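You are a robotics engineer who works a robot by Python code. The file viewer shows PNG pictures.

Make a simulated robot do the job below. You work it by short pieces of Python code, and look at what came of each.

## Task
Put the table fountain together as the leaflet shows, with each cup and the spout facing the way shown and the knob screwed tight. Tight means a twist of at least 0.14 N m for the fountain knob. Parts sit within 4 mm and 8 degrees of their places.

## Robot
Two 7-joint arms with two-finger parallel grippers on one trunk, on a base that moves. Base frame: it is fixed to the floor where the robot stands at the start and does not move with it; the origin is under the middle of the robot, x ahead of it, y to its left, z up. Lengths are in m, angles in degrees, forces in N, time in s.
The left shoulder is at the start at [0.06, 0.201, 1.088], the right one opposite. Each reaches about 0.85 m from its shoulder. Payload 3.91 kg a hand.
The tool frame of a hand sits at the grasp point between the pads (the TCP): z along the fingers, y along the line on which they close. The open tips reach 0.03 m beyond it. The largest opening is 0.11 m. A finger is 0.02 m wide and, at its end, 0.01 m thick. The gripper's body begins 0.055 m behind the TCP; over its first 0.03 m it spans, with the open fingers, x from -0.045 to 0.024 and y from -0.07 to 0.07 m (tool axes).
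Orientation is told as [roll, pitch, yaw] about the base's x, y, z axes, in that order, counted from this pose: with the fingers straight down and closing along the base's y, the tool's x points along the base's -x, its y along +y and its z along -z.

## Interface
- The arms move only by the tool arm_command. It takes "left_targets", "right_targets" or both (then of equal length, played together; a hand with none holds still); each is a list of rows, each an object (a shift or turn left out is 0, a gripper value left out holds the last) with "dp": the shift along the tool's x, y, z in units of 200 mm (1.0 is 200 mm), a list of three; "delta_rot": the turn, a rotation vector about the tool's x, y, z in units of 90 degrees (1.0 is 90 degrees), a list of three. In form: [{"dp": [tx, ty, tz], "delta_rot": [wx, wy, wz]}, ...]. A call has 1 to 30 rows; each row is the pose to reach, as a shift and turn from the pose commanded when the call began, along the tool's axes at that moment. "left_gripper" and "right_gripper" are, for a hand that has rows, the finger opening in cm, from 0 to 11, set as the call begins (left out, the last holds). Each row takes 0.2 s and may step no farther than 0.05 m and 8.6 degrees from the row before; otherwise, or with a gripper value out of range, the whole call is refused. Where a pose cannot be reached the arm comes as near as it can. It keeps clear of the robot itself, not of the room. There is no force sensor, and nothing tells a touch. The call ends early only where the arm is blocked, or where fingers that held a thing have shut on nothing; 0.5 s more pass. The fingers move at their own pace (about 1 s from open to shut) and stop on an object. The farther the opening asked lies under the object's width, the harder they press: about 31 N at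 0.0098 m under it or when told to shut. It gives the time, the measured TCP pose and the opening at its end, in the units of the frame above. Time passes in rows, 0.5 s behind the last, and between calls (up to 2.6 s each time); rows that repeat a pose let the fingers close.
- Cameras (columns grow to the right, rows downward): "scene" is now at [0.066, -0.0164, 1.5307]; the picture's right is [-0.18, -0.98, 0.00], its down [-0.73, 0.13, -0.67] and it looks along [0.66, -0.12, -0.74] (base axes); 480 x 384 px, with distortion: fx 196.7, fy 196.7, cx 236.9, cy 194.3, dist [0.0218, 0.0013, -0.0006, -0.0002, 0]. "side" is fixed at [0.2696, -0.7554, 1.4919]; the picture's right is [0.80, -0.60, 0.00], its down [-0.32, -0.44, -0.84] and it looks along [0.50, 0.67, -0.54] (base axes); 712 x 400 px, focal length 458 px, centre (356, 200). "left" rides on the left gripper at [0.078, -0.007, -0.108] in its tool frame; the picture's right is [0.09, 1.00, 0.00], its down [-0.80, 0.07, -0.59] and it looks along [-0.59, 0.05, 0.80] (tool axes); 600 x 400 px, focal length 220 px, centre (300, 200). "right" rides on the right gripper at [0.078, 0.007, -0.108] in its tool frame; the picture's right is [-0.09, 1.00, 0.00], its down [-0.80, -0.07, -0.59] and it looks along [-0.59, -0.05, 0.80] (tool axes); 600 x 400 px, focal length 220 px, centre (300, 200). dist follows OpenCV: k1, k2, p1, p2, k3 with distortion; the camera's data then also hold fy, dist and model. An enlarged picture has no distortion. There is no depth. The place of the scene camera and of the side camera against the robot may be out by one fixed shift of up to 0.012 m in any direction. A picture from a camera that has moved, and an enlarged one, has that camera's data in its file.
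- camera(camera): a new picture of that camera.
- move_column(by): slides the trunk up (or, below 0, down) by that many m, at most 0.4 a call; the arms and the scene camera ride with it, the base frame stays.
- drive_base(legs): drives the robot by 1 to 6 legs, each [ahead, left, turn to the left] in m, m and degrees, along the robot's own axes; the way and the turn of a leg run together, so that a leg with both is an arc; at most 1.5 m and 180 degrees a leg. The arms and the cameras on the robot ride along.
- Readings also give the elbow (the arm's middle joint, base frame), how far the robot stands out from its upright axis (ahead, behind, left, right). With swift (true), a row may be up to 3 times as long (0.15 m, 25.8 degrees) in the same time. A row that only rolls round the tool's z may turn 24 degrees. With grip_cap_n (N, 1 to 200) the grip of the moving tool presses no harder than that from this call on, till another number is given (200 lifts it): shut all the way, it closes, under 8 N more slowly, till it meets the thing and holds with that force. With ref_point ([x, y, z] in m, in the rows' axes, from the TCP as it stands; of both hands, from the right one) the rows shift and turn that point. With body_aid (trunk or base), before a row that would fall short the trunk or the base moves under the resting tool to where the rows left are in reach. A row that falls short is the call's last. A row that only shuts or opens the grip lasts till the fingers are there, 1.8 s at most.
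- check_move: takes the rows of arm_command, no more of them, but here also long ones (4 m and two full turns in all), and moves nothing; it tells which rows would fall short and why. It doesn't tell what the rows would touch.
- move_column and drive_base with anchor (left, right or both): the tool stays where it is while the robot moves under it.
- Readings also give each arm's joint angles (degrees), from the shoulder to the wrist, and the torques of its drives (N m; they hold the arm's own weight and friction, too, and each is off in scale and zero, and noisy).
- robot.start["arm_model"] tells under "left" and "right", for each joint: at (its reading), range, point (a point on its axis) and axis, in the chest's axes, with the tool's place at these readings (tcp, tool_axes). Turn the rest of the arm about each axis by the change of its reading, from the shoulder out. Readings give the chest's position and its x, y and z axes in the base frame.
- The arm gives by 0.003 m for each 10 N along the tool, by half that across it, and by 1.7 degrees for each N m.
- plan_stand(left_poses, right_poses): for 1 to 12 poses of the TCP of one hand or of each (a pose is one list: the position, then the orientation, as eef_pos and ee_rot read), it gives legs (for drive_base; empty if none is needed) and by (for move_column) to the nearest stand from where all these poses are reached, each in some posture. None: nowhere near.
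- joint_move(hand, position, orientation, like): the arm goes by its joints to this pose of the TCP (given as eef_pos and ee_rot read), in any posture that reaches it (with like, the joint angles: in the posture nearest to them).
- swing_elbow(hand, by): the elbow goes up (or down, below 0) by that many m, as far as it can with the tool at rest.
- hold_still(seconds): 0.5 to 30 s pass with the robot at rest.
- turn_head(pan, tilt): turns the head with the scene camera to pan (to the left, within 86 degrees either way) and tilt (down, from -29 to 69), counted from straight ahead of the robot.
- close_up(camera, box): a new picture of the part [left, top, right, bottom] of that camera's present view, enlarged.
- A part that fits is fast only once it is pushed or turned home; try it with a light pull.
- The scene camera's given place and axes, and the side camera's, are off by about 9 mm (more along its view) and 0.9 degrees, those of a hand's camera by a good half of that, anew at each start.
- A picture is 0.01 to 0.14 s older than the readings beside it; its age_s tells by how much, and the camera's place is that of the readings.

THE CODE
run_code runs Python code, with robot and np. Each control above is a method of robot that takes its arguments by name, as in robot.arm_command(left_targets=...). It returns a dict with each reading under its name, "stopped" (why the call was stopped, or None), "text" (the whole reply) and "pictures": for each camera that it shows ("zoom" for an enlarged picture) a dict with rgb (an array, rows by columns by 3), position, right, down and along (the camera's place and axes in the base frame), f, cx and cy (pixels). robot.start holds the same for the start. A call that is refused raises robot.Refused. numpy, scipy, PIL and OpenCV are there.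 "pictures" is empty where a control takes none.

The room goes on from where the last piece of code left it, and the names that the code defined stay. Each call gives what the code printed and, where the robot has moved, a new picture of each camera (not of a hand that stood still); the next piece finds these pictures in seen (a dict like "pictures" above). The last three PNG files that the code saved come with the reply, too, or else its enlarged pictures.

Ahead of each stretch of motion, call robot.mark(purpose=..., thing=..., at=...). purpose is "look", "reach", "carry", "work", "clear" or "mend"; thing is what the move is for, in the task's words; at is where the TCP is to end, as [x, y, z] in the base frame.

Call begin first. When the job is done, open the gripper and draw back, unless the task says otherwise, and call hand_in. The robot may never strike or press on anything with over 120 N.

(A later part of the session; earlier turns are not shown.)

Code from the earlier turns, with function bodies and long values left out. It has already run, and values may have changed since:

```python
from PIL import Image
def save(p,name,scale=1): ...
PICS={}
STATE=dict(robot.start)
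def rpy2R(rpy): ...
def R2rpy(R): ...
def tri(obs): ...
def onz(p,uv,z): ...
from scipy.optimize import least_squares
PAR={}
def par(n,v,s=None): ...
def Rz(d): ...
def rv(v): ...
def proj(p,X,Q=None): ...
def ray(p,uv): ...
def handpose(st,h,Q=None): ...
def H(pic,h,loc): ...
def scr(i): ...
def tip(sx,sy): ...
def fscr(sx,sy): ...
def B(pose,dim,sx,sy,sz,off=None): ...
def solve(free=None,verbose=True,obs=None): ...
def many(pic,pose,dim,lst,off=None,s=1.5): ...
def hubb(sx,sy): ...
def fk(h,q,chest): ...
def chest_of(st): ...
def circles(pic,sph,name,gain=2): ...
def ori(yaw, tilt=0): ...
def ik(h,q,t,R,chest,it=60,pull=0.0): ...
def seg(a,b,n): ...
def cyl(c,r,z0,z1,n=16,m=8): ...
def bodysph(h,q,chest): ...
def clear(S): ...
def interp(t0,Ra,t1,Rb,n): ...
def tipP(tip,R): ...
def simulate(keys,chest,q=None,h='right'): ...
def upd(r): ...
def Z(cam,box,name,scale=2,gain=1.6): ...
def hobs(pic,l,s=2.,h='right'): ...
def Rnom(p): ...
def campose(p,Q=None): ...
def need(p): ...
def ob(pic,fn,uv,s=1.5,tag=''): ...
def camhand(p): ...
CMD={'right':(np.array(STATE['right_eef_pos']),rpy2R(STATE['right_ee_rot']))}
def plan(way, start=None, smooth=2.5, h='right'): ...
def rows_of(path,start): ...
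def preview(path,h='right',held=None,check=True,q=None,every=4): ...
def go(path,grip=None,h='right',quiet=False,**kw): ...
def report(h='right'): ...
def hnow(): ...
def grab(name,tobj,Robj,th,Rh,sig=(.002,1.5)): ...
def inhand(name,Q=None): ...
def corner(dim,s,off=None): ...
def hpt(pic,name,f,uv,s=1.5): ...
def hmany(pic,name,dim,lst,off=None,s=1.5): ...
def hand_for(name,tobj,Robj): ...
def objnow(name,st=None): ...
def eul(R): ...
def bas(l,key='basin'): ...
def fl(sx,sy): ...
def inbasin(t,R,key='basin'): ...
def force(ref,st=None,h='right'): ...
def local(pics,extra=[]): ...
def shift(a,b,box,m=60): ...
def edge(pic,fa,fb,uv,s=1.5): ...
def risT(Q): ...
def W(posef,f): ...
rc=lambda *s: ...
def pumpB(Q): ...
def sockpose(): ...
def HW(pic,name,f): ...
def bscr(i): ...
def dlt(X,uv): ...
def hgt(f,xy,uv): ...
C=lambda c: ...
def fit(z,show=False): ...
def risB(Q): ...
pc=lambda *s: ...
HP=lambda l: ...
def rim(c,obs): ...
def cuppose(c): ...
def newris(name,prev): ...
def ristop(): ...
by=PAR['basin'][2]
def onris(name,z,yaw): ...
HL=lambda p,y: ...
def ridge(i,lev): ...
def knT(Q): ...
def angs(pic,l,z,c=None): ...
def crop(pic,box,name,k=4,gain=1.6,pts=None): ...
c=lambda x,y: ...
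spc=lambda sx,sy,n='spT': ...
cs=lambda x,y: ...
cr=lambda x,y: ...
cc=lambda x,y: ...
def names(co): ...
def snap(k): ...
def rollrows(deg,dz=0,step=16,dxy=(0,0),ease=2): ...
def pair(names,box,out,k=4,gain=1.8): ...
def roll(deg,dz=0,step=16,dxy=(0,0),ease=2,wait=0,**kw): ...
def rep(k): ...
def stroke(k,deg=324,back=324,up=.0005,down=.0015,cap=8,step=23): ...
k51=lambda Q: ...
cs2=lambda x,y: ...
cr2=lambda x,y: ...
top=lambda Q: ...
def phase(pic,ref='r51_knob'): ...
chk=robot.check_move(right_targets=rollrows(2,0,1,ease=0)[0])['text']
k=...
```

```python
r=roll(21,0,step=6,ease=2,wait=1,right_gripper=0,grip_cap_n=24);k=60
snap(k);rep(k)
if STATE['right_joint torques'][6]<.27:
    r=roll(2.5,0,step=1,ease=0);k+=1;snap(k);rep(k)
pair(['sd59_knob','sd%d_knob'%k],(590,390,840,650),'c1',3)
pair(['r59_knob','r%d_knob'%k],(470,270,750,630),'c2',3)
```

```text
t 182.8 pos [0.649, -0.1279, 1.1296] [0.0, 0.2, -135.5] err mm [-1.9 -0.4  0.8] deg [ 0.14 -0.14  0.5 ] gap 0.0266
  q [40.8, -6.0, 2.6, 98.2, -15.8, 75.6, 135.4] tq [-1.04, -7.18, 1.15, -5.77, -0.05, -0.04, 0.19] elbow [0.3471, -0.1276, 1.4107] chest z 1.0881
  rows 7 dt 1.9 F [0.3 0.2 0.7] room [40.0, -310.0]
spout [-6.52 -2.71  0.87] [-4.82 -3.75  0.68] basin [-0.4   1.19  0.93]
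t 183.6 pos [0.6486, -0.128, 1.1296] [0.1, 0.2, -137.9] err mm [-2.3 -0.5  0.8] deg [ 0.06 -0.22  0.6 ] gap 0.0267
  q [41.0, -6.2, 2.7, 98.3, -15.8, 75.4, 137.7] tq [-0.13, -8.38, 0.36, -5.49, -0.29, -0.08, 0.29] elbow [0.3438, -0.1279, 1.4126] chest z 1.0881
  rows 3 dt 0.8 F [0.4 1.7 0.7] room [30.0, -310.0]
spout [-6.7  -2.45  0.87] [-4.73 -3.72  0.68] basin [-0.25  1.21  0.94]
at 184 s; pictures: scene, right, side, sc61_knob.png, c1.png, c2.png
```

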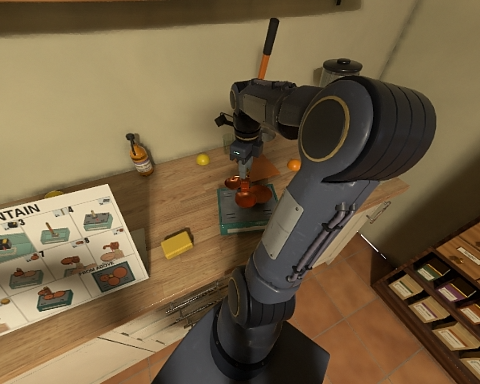

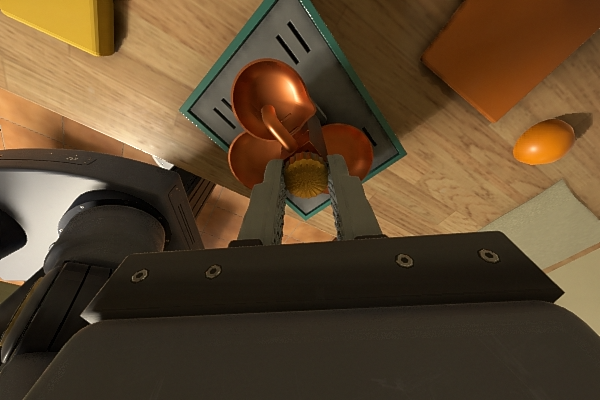

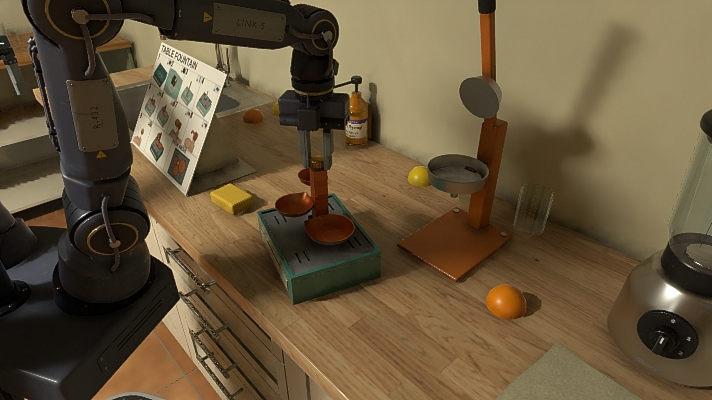

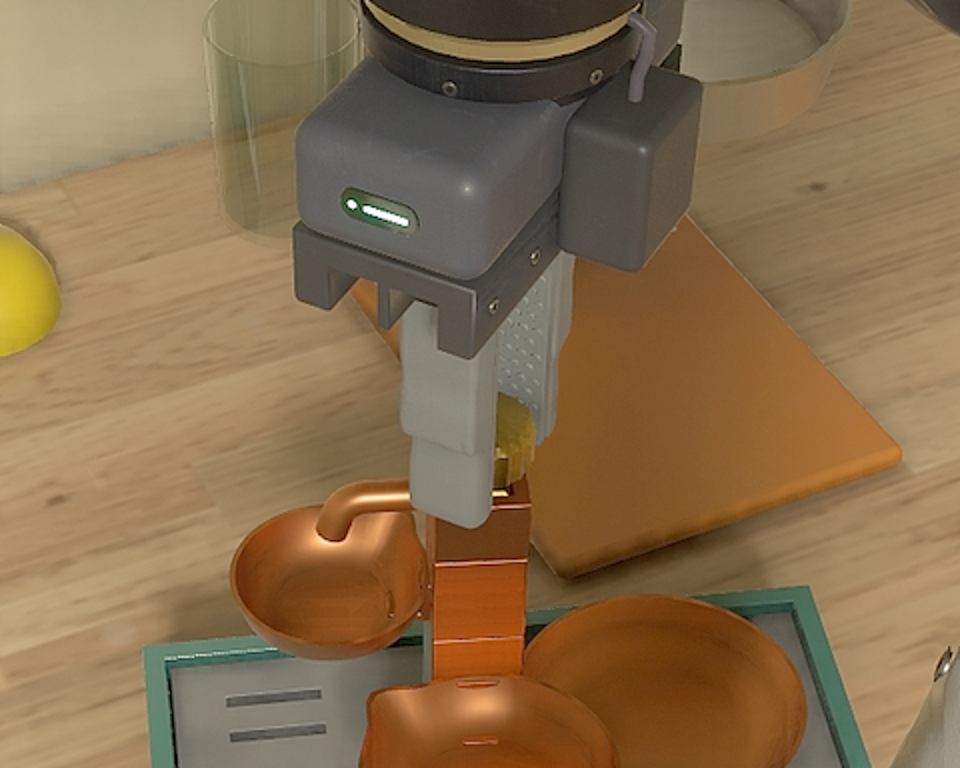

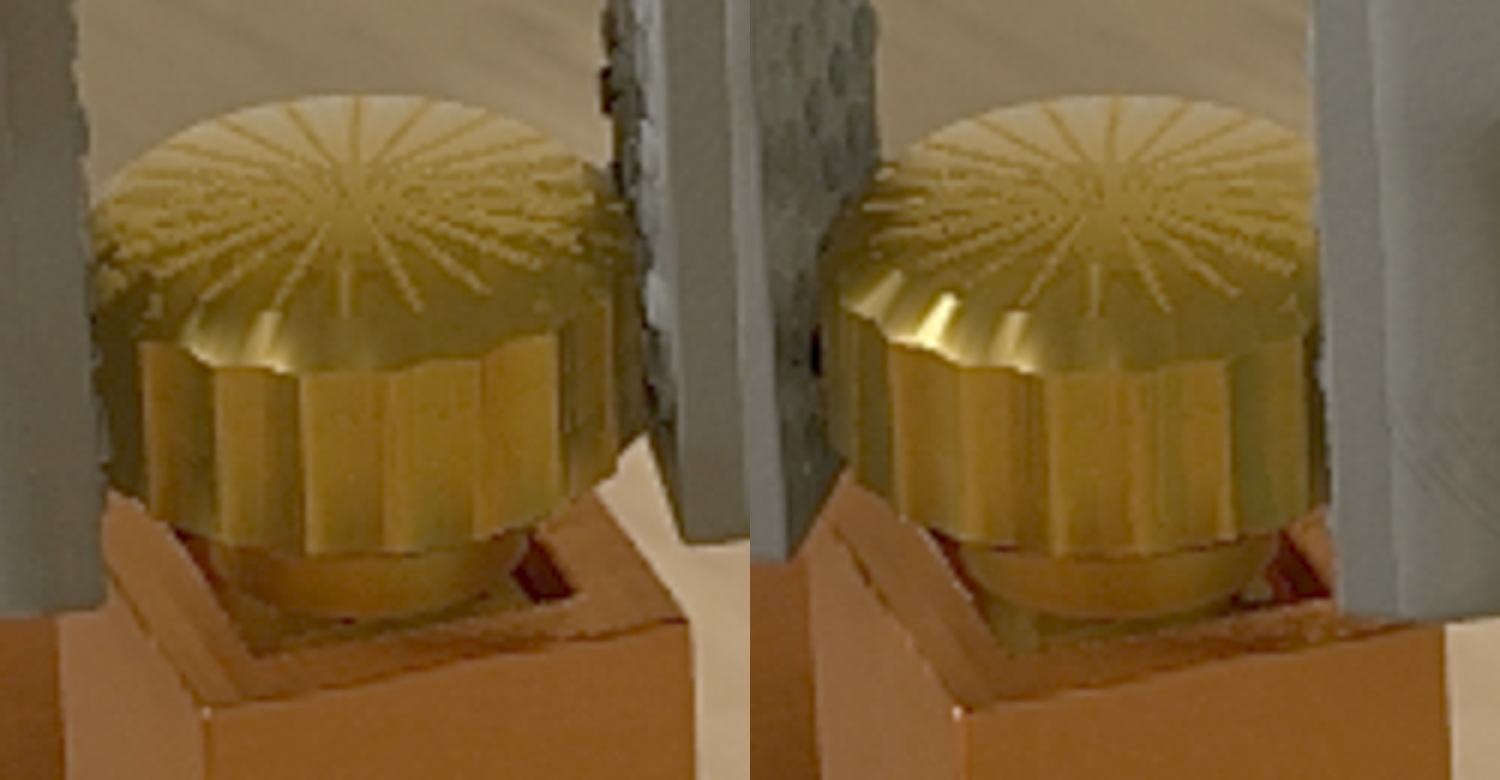

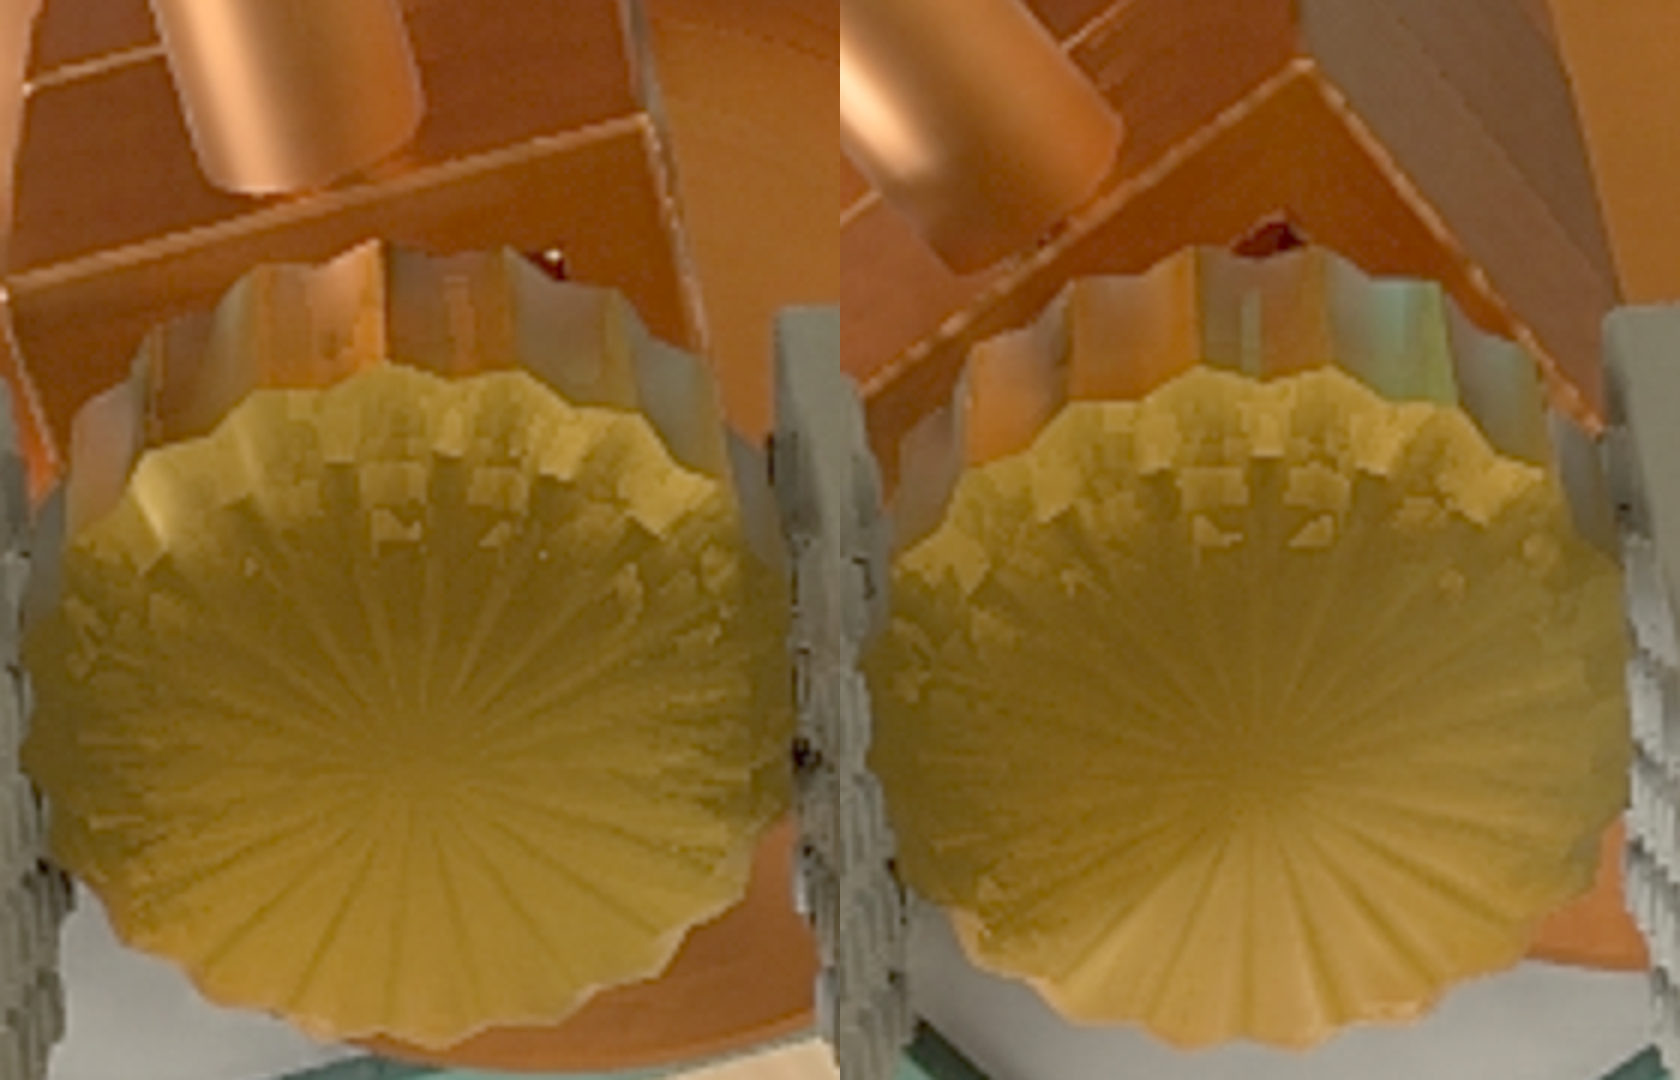

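```python
t0,Rc=CMD['right']
endp=t0+[-.05,-.02,.115]
robot.mark(purpose='clear',thing='fountain knob',at=[float(v) for v in endp])
p=[CMD['right']]+plan([(t0+[0,0,.045],Rc,.02),(endp,Rc,.035)])
preview(p)
r=go(p,grip=5.0,grip_cap_n=200)
Z('side',[240,150,400,310],'sd62_all');Z('side',[258,120,378,187],'sd62_knob');Z('scene',[200,160,300,240],'sc62_all')
```

```text
0 [ 0.651 -0.128  1.129] [ 41  -5   3  98 -16  76 139] e0.000
4 [ 0.643 -0.131  1.18 ] [ 40  -8   4  92 -16  85 138] e0.000
8 [ 0.601 -0.148  1.244] [ 40 -15   3  86 -15  96 134] e0.000
9 rows; clearances {'riser': (0.065, 0)}
every row is in reach
t 186.2 pos [0.5995, -0.1472, 1.2437] [0.1, 0.1, -138.5] err mm [-1.4  0.3 -0.1] deg [-0.01 -0.14 -0.  ] gap 0.0494
  q [45.5, -15.8, 6.5, 86.5, -13.6, 95.8, 132.3] tq [-0.51, -5.49, 1.38, -6.13, -0.12, 0.02, 0.03] elbow [0.2925, -0.1125, 1.4173] chest z 1.0881
at 186 s; pictures: scene, right, side, sd62_all.png, sd62_knob.png, sc62_all.png
```

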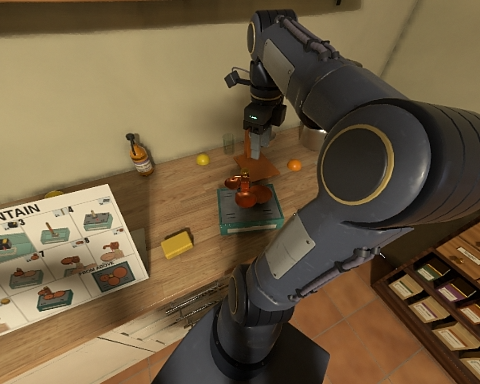

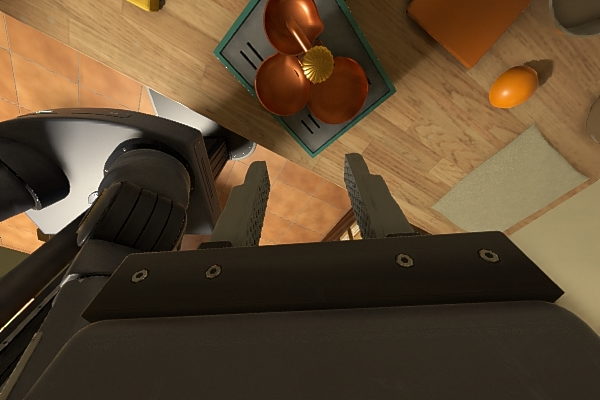

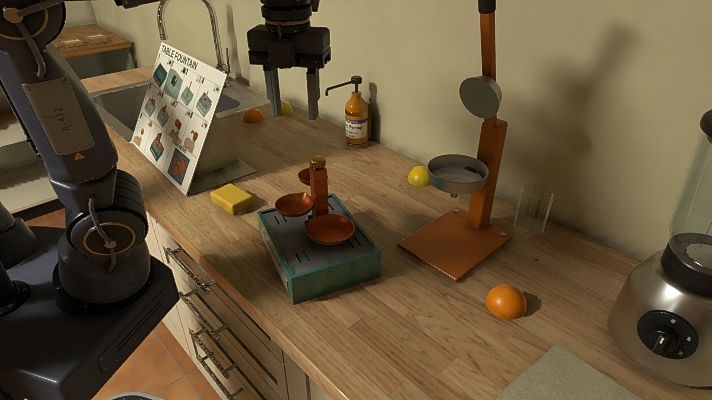

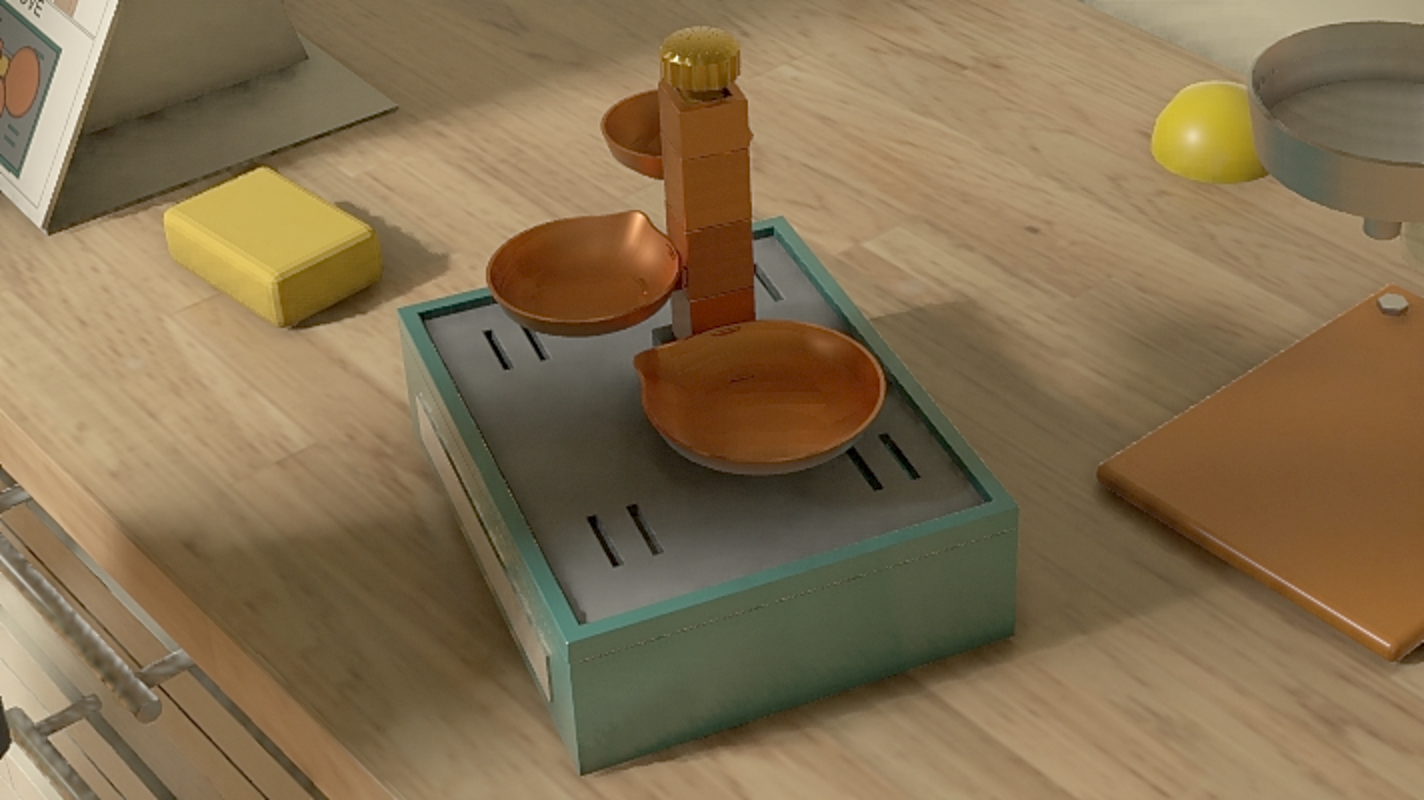

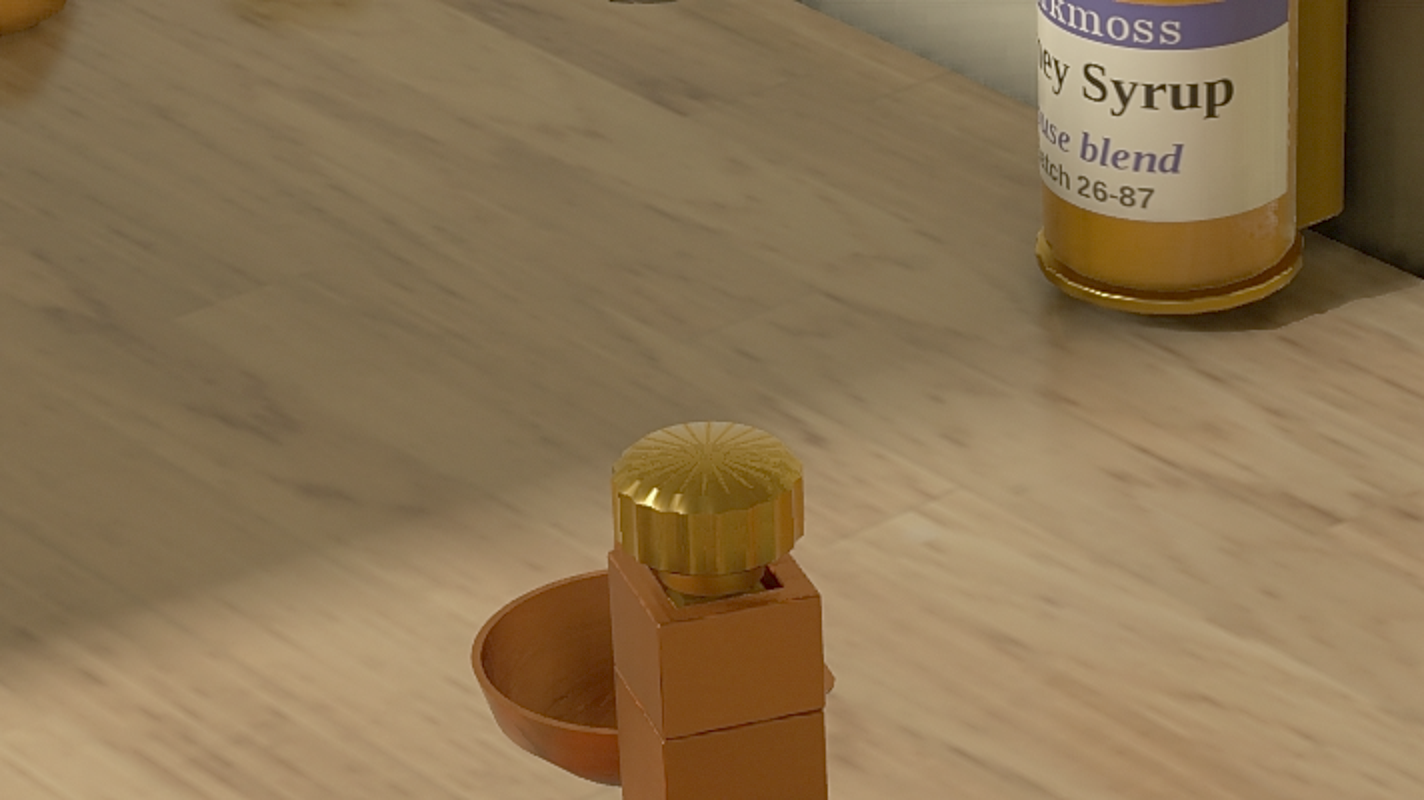

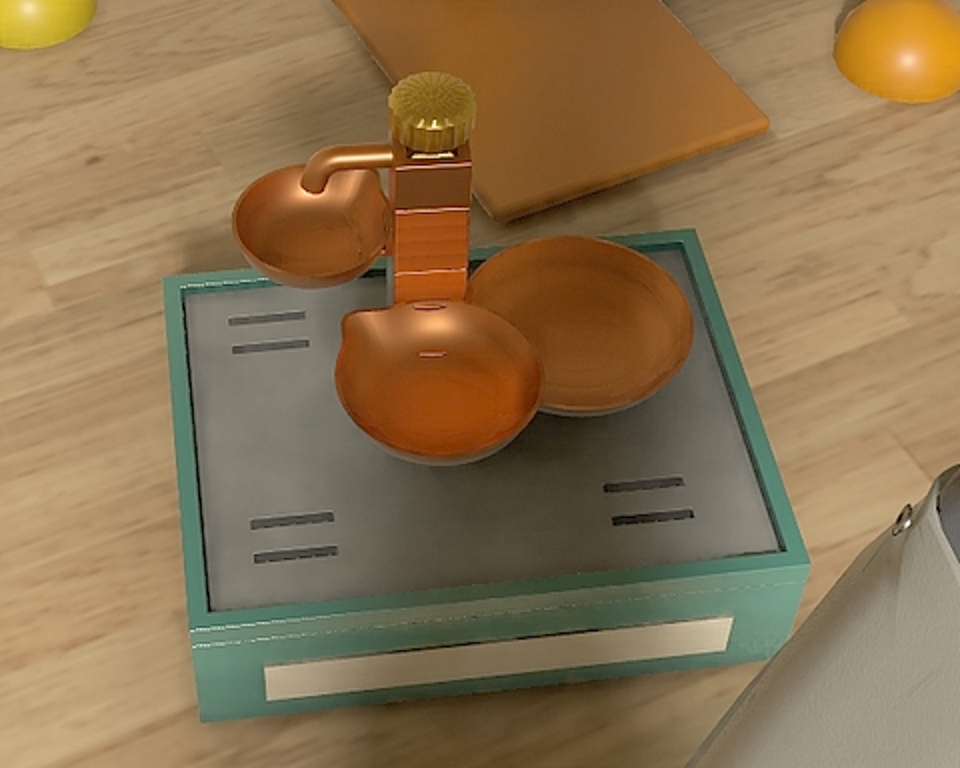

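```python
Z('right',[186,0,426,160],'r62_top',gain=1.8)
crop('sd62_all',(470,0,910,490),'c1',2,gain=1.8)
a=np.hstack([PICS['side0']['rgb'],robot.camera(camera='side')['pictures']['side']['rgb']]) if PICS['side0']['rgb'].shape[0]==400 else None
if a is not None: Image.fromarray((255*(a/255.)**(1/1.4)).astype(np.uint8)).save('c2.png')
```

```text
at 186 s; pictures: r62_top.png, c1.png, c2.png
```

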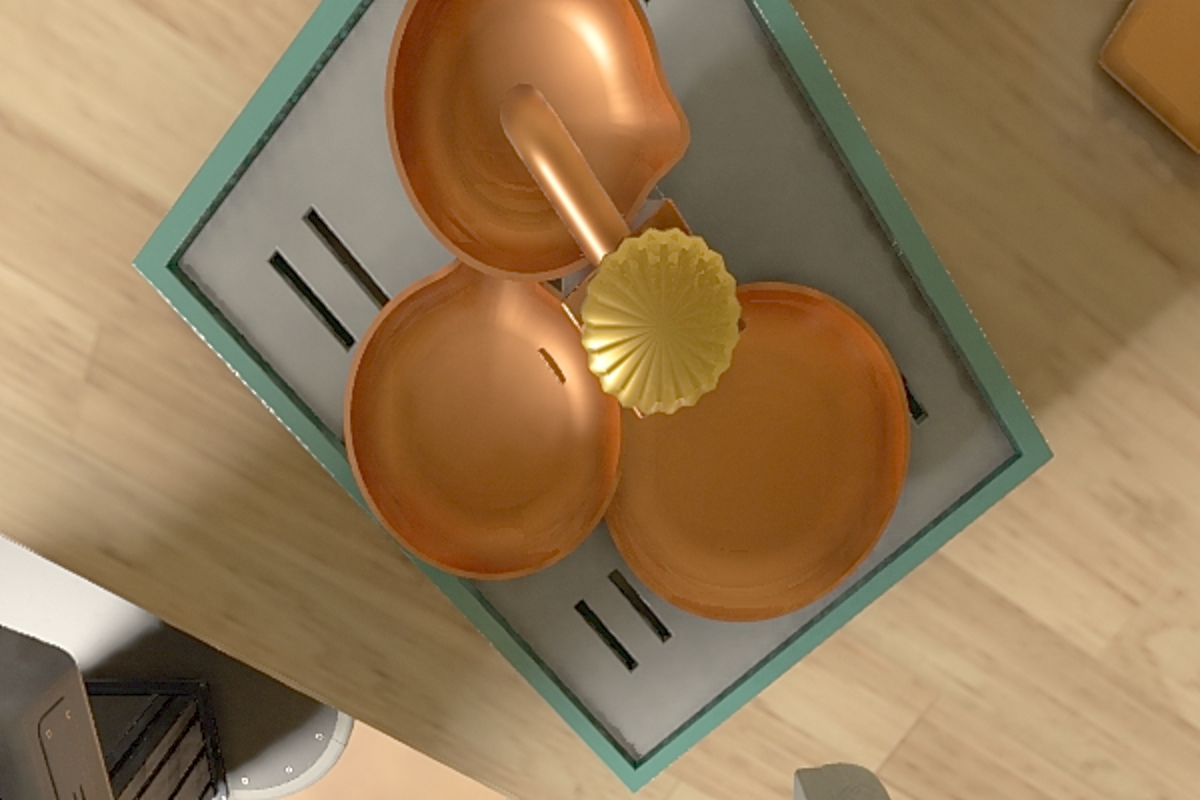

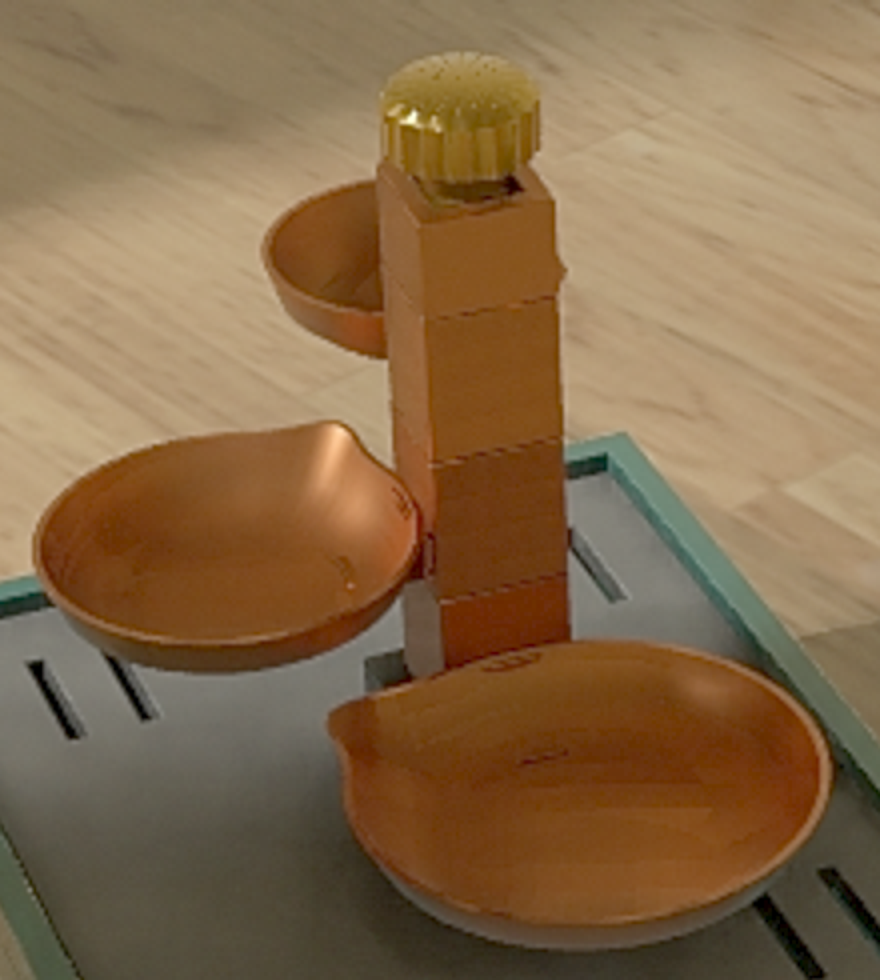

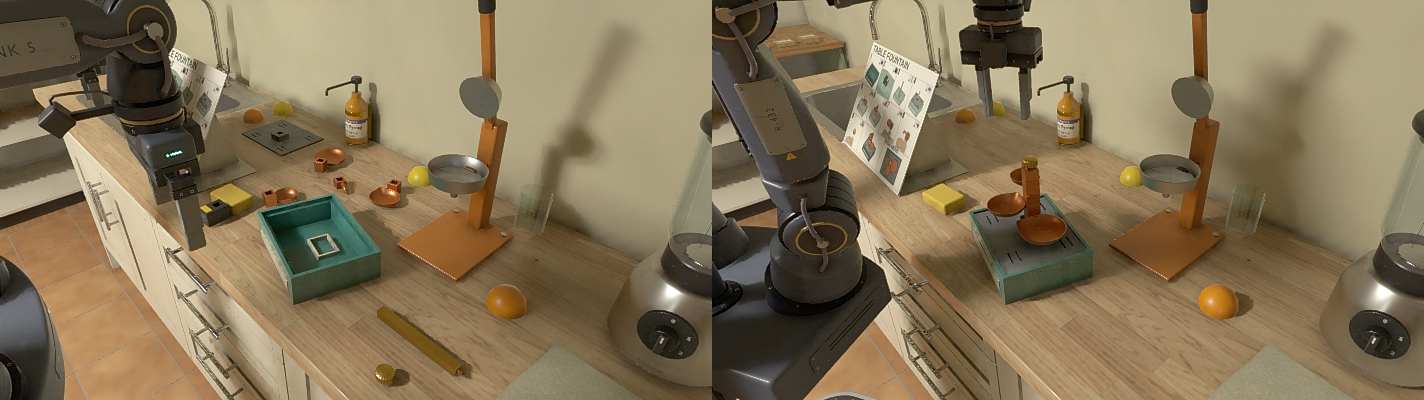

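```python
def bc(sx,sy): return lambda Q:np.r_[Q['basin'][:2],Q['zt']]+Rz(Q['basin'][2])@(Q['basin_d']*[sx,sy,1])
for s_,uv in [((-1,1),(132,264)),((-1,-1),(635,793)),((1,-1),(1053,455))]: ob('r62_top',bc(*s_),uv,1)
for s_,uv in [((-1,1),(191,629)),((-1,-1),(810,561)),((1,-1),(695,228)),((1,1),(163,277))]: ob('sc62_all',bc(*s_),uv,1)
for s_,uv in [((-1,1),(398,309)),((-1,-1),(568,641)),((1,-1),(1018,506)),((1,1),(782,216))]: ob('sd62_all',bc(*s_),uv,1)
par('knF',[.6495,-.1265,1.1155],[.003]*3)
for n,uv in [('r62_top',(661,325)),('sd62_knob',(706,454)),('sc62_all',(432,94))]: ob(n,lambda Q:Q['knF'],uv,1)
par('spT3',PAR['spT2'],[.003,.003,.0003,6])
for s_,uv in [((-1,-1),(660,627)),((1,-1),(820,596)),((-1,1),(608,555))]: ob('sd62_knob',spc(*s_,'spT3'),uv,1)
for s_,uv in [((1,1),(669,199)),((-1,1),(562,304)),((1,-1),(745,325))]: ob('r62_top',spc(*s_,'spT3'),uv,1.5)
local(['r62_top','sc62_all','sd62_all','sd62_knob'],['knF','spT3'])
B_=lambda X:(np.array(X)-bas([0,0,0]))@Rz(by)
print('knob top in basin mm',B_(PAR['knF'])*1000,'spout',B_(PAR['spT3'][:3])*1000,PAR['spT3'][3]-by,'riser foot',PAR['risB5'][:3]*1000)
c2_=lambda l:[(470+x/2,y/2) for x,y in l]
RIMS={'big':([.6377,-.1827,1.0013,.044],-90,{'r62_top':[(780,282),(850,309),(895,365),(910,430),(893,515),(845,580),(755,621),(680,603),(628,556)],'sd62_all':c2_([(620,640),(720,660),(800,708),(833,772),(780,868),(680,912),(580,925),(470,905),(390,862)]),'sc62_all':[(575,236),(640,253),(680,287),(693,327),(670,375),(620,403),(520,245)]}),
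'mid':([.6015,-.1169,1.0313,.036],180,{'r62_top':[(390,302),(356,357),(344,422),(360,490),(410,552),(485,580),(560,557),(607,504),(621,440)],'sd62_all':c2_([(150,444),(75,482),(31,550),(80,620),(200,647),(300,632),(385,585),(419,520)]),'sc62_all':[(335,372),(360,425),(440,460),(510,438),(543,380),(520,328)]}),
'small':([.6579,-.0868,1.0613,.028],90,{'r62_top':[(407,5),(386,90),(398,170),(435,237),(480,271),(525,280),(570,271),(642,5)],'sd62_knob':[(600,572),(540,587),(492,618),(471,658),(490,696),(540,722),(605,733)],'sc62_all':[(232,222),(250,185),(290,166),(250,261),(310,280),(365,265),(388,235)]})}
for n,(x0,dirn,O) in RIMS.items():
    def res_(x):
        a=np.radians(np.arange(0,360,.25));P=np.c_[x[0]+x[3]*np.cos(a),x[1]+x[3]*np.sin(a),np.full(len(a),x[2])];o=[]
        for pic,l in O.items():
            U=proj(pic,P)
            for uv in l:
                i=np.argmin(np.linalg.norm(U-uv,axis=1));tn=U[(i+1)%len(U)]-U[i-1];tn/=np.linalg.norm(tn);e=U[i]-uv;o.append(e[0]*tn[1]-e[1]*tn[0])
        return o
    s_=least_squares(res_,x0,x_scale=.001,diff_step=1e-5,loss='soft_l1');cb=B_(s_.x[:3]);ax=(B_(PAR['spT3'][:3])+PAR['risB5'][:3])/2
    print(n,'centre mm',(cb*1000).round(1),'r',s_.x[3].round(4),'arm',np.linalg.norm((cb-ax)[:2]).round(4),'turn',((np.degrees(np.arctan2(*(cb-ax)[[1,0]]))-dirn+180)%360-180).round(1),'rms',np.std(s_.fun).round(2))
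```

```text
knF [ 0.6495 -0.1258  1.1158] +- [0.0002 0.0002 0.0002]
spT3 [  0.6496  -0.1259   1.0953 -14.3403] +- [0.0001 0.0002 0.0002 0.3255]
rms 0.8151786238335231
  bad sd62_all [568. 641.] [-0.9533  2.3406]
knob top in basin mm [ 16.7833  14.0851 204.5648] spout [ 16.9679  14.0628 184.0566] -2.4893581936433566 riser foot [16.2031 12.9579 24.3536]
big centre mm [ 15.  -43.1  90.3] r 0.0434 arm 0.0566 turn -1.6 rms 1.14
mid centre mm [-32.4  16.5 120.4] r 0.0356 arm 0.049 turn -3.5 rms 1.1
small centre mm [ 19.2  54.4 150.1] r 0.0278 arm 0.041 turn -3.7 rms 1.56
at 186 s; pictures: none, as the robot has not moved
```

```python
for k_ in ['frame_o','frame_d','frame_i','sock_o','sock_d','hub_o','pumpB','pump_d','plate_d','basin_i','risB','risB5']: print(k_,PAR[k_])
```

```text
frame_o [0.016  0.0041]
frame_d [0.0223 0.0304 0.0177]
frame_i [0.0186 0.0266 0.0176]
sock_o [0.0099 0.    ]
sock_d [0.0085 0.0346]
hub_o [-0.0154 -0.0133]
pumpB [ 0.0166  0.0039 90.0349  0.008 ]
pump_d [0.0257 0.0178 0.0344]
plate_d [0.0764 0.1019 0.0053]
basin_i [0.078  0.103  0.0606]
risB [ 0.0162  0.013   0.0244 -0.1646  0.1514  0.2737]
risB5 [ 0.0162  0.013   0.0244 -0.2798  0.5463  0.3063]
at 186 s; pictures: none, as the robot has not moved
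```

Request:
hand_in()

```text
Handed in.
```

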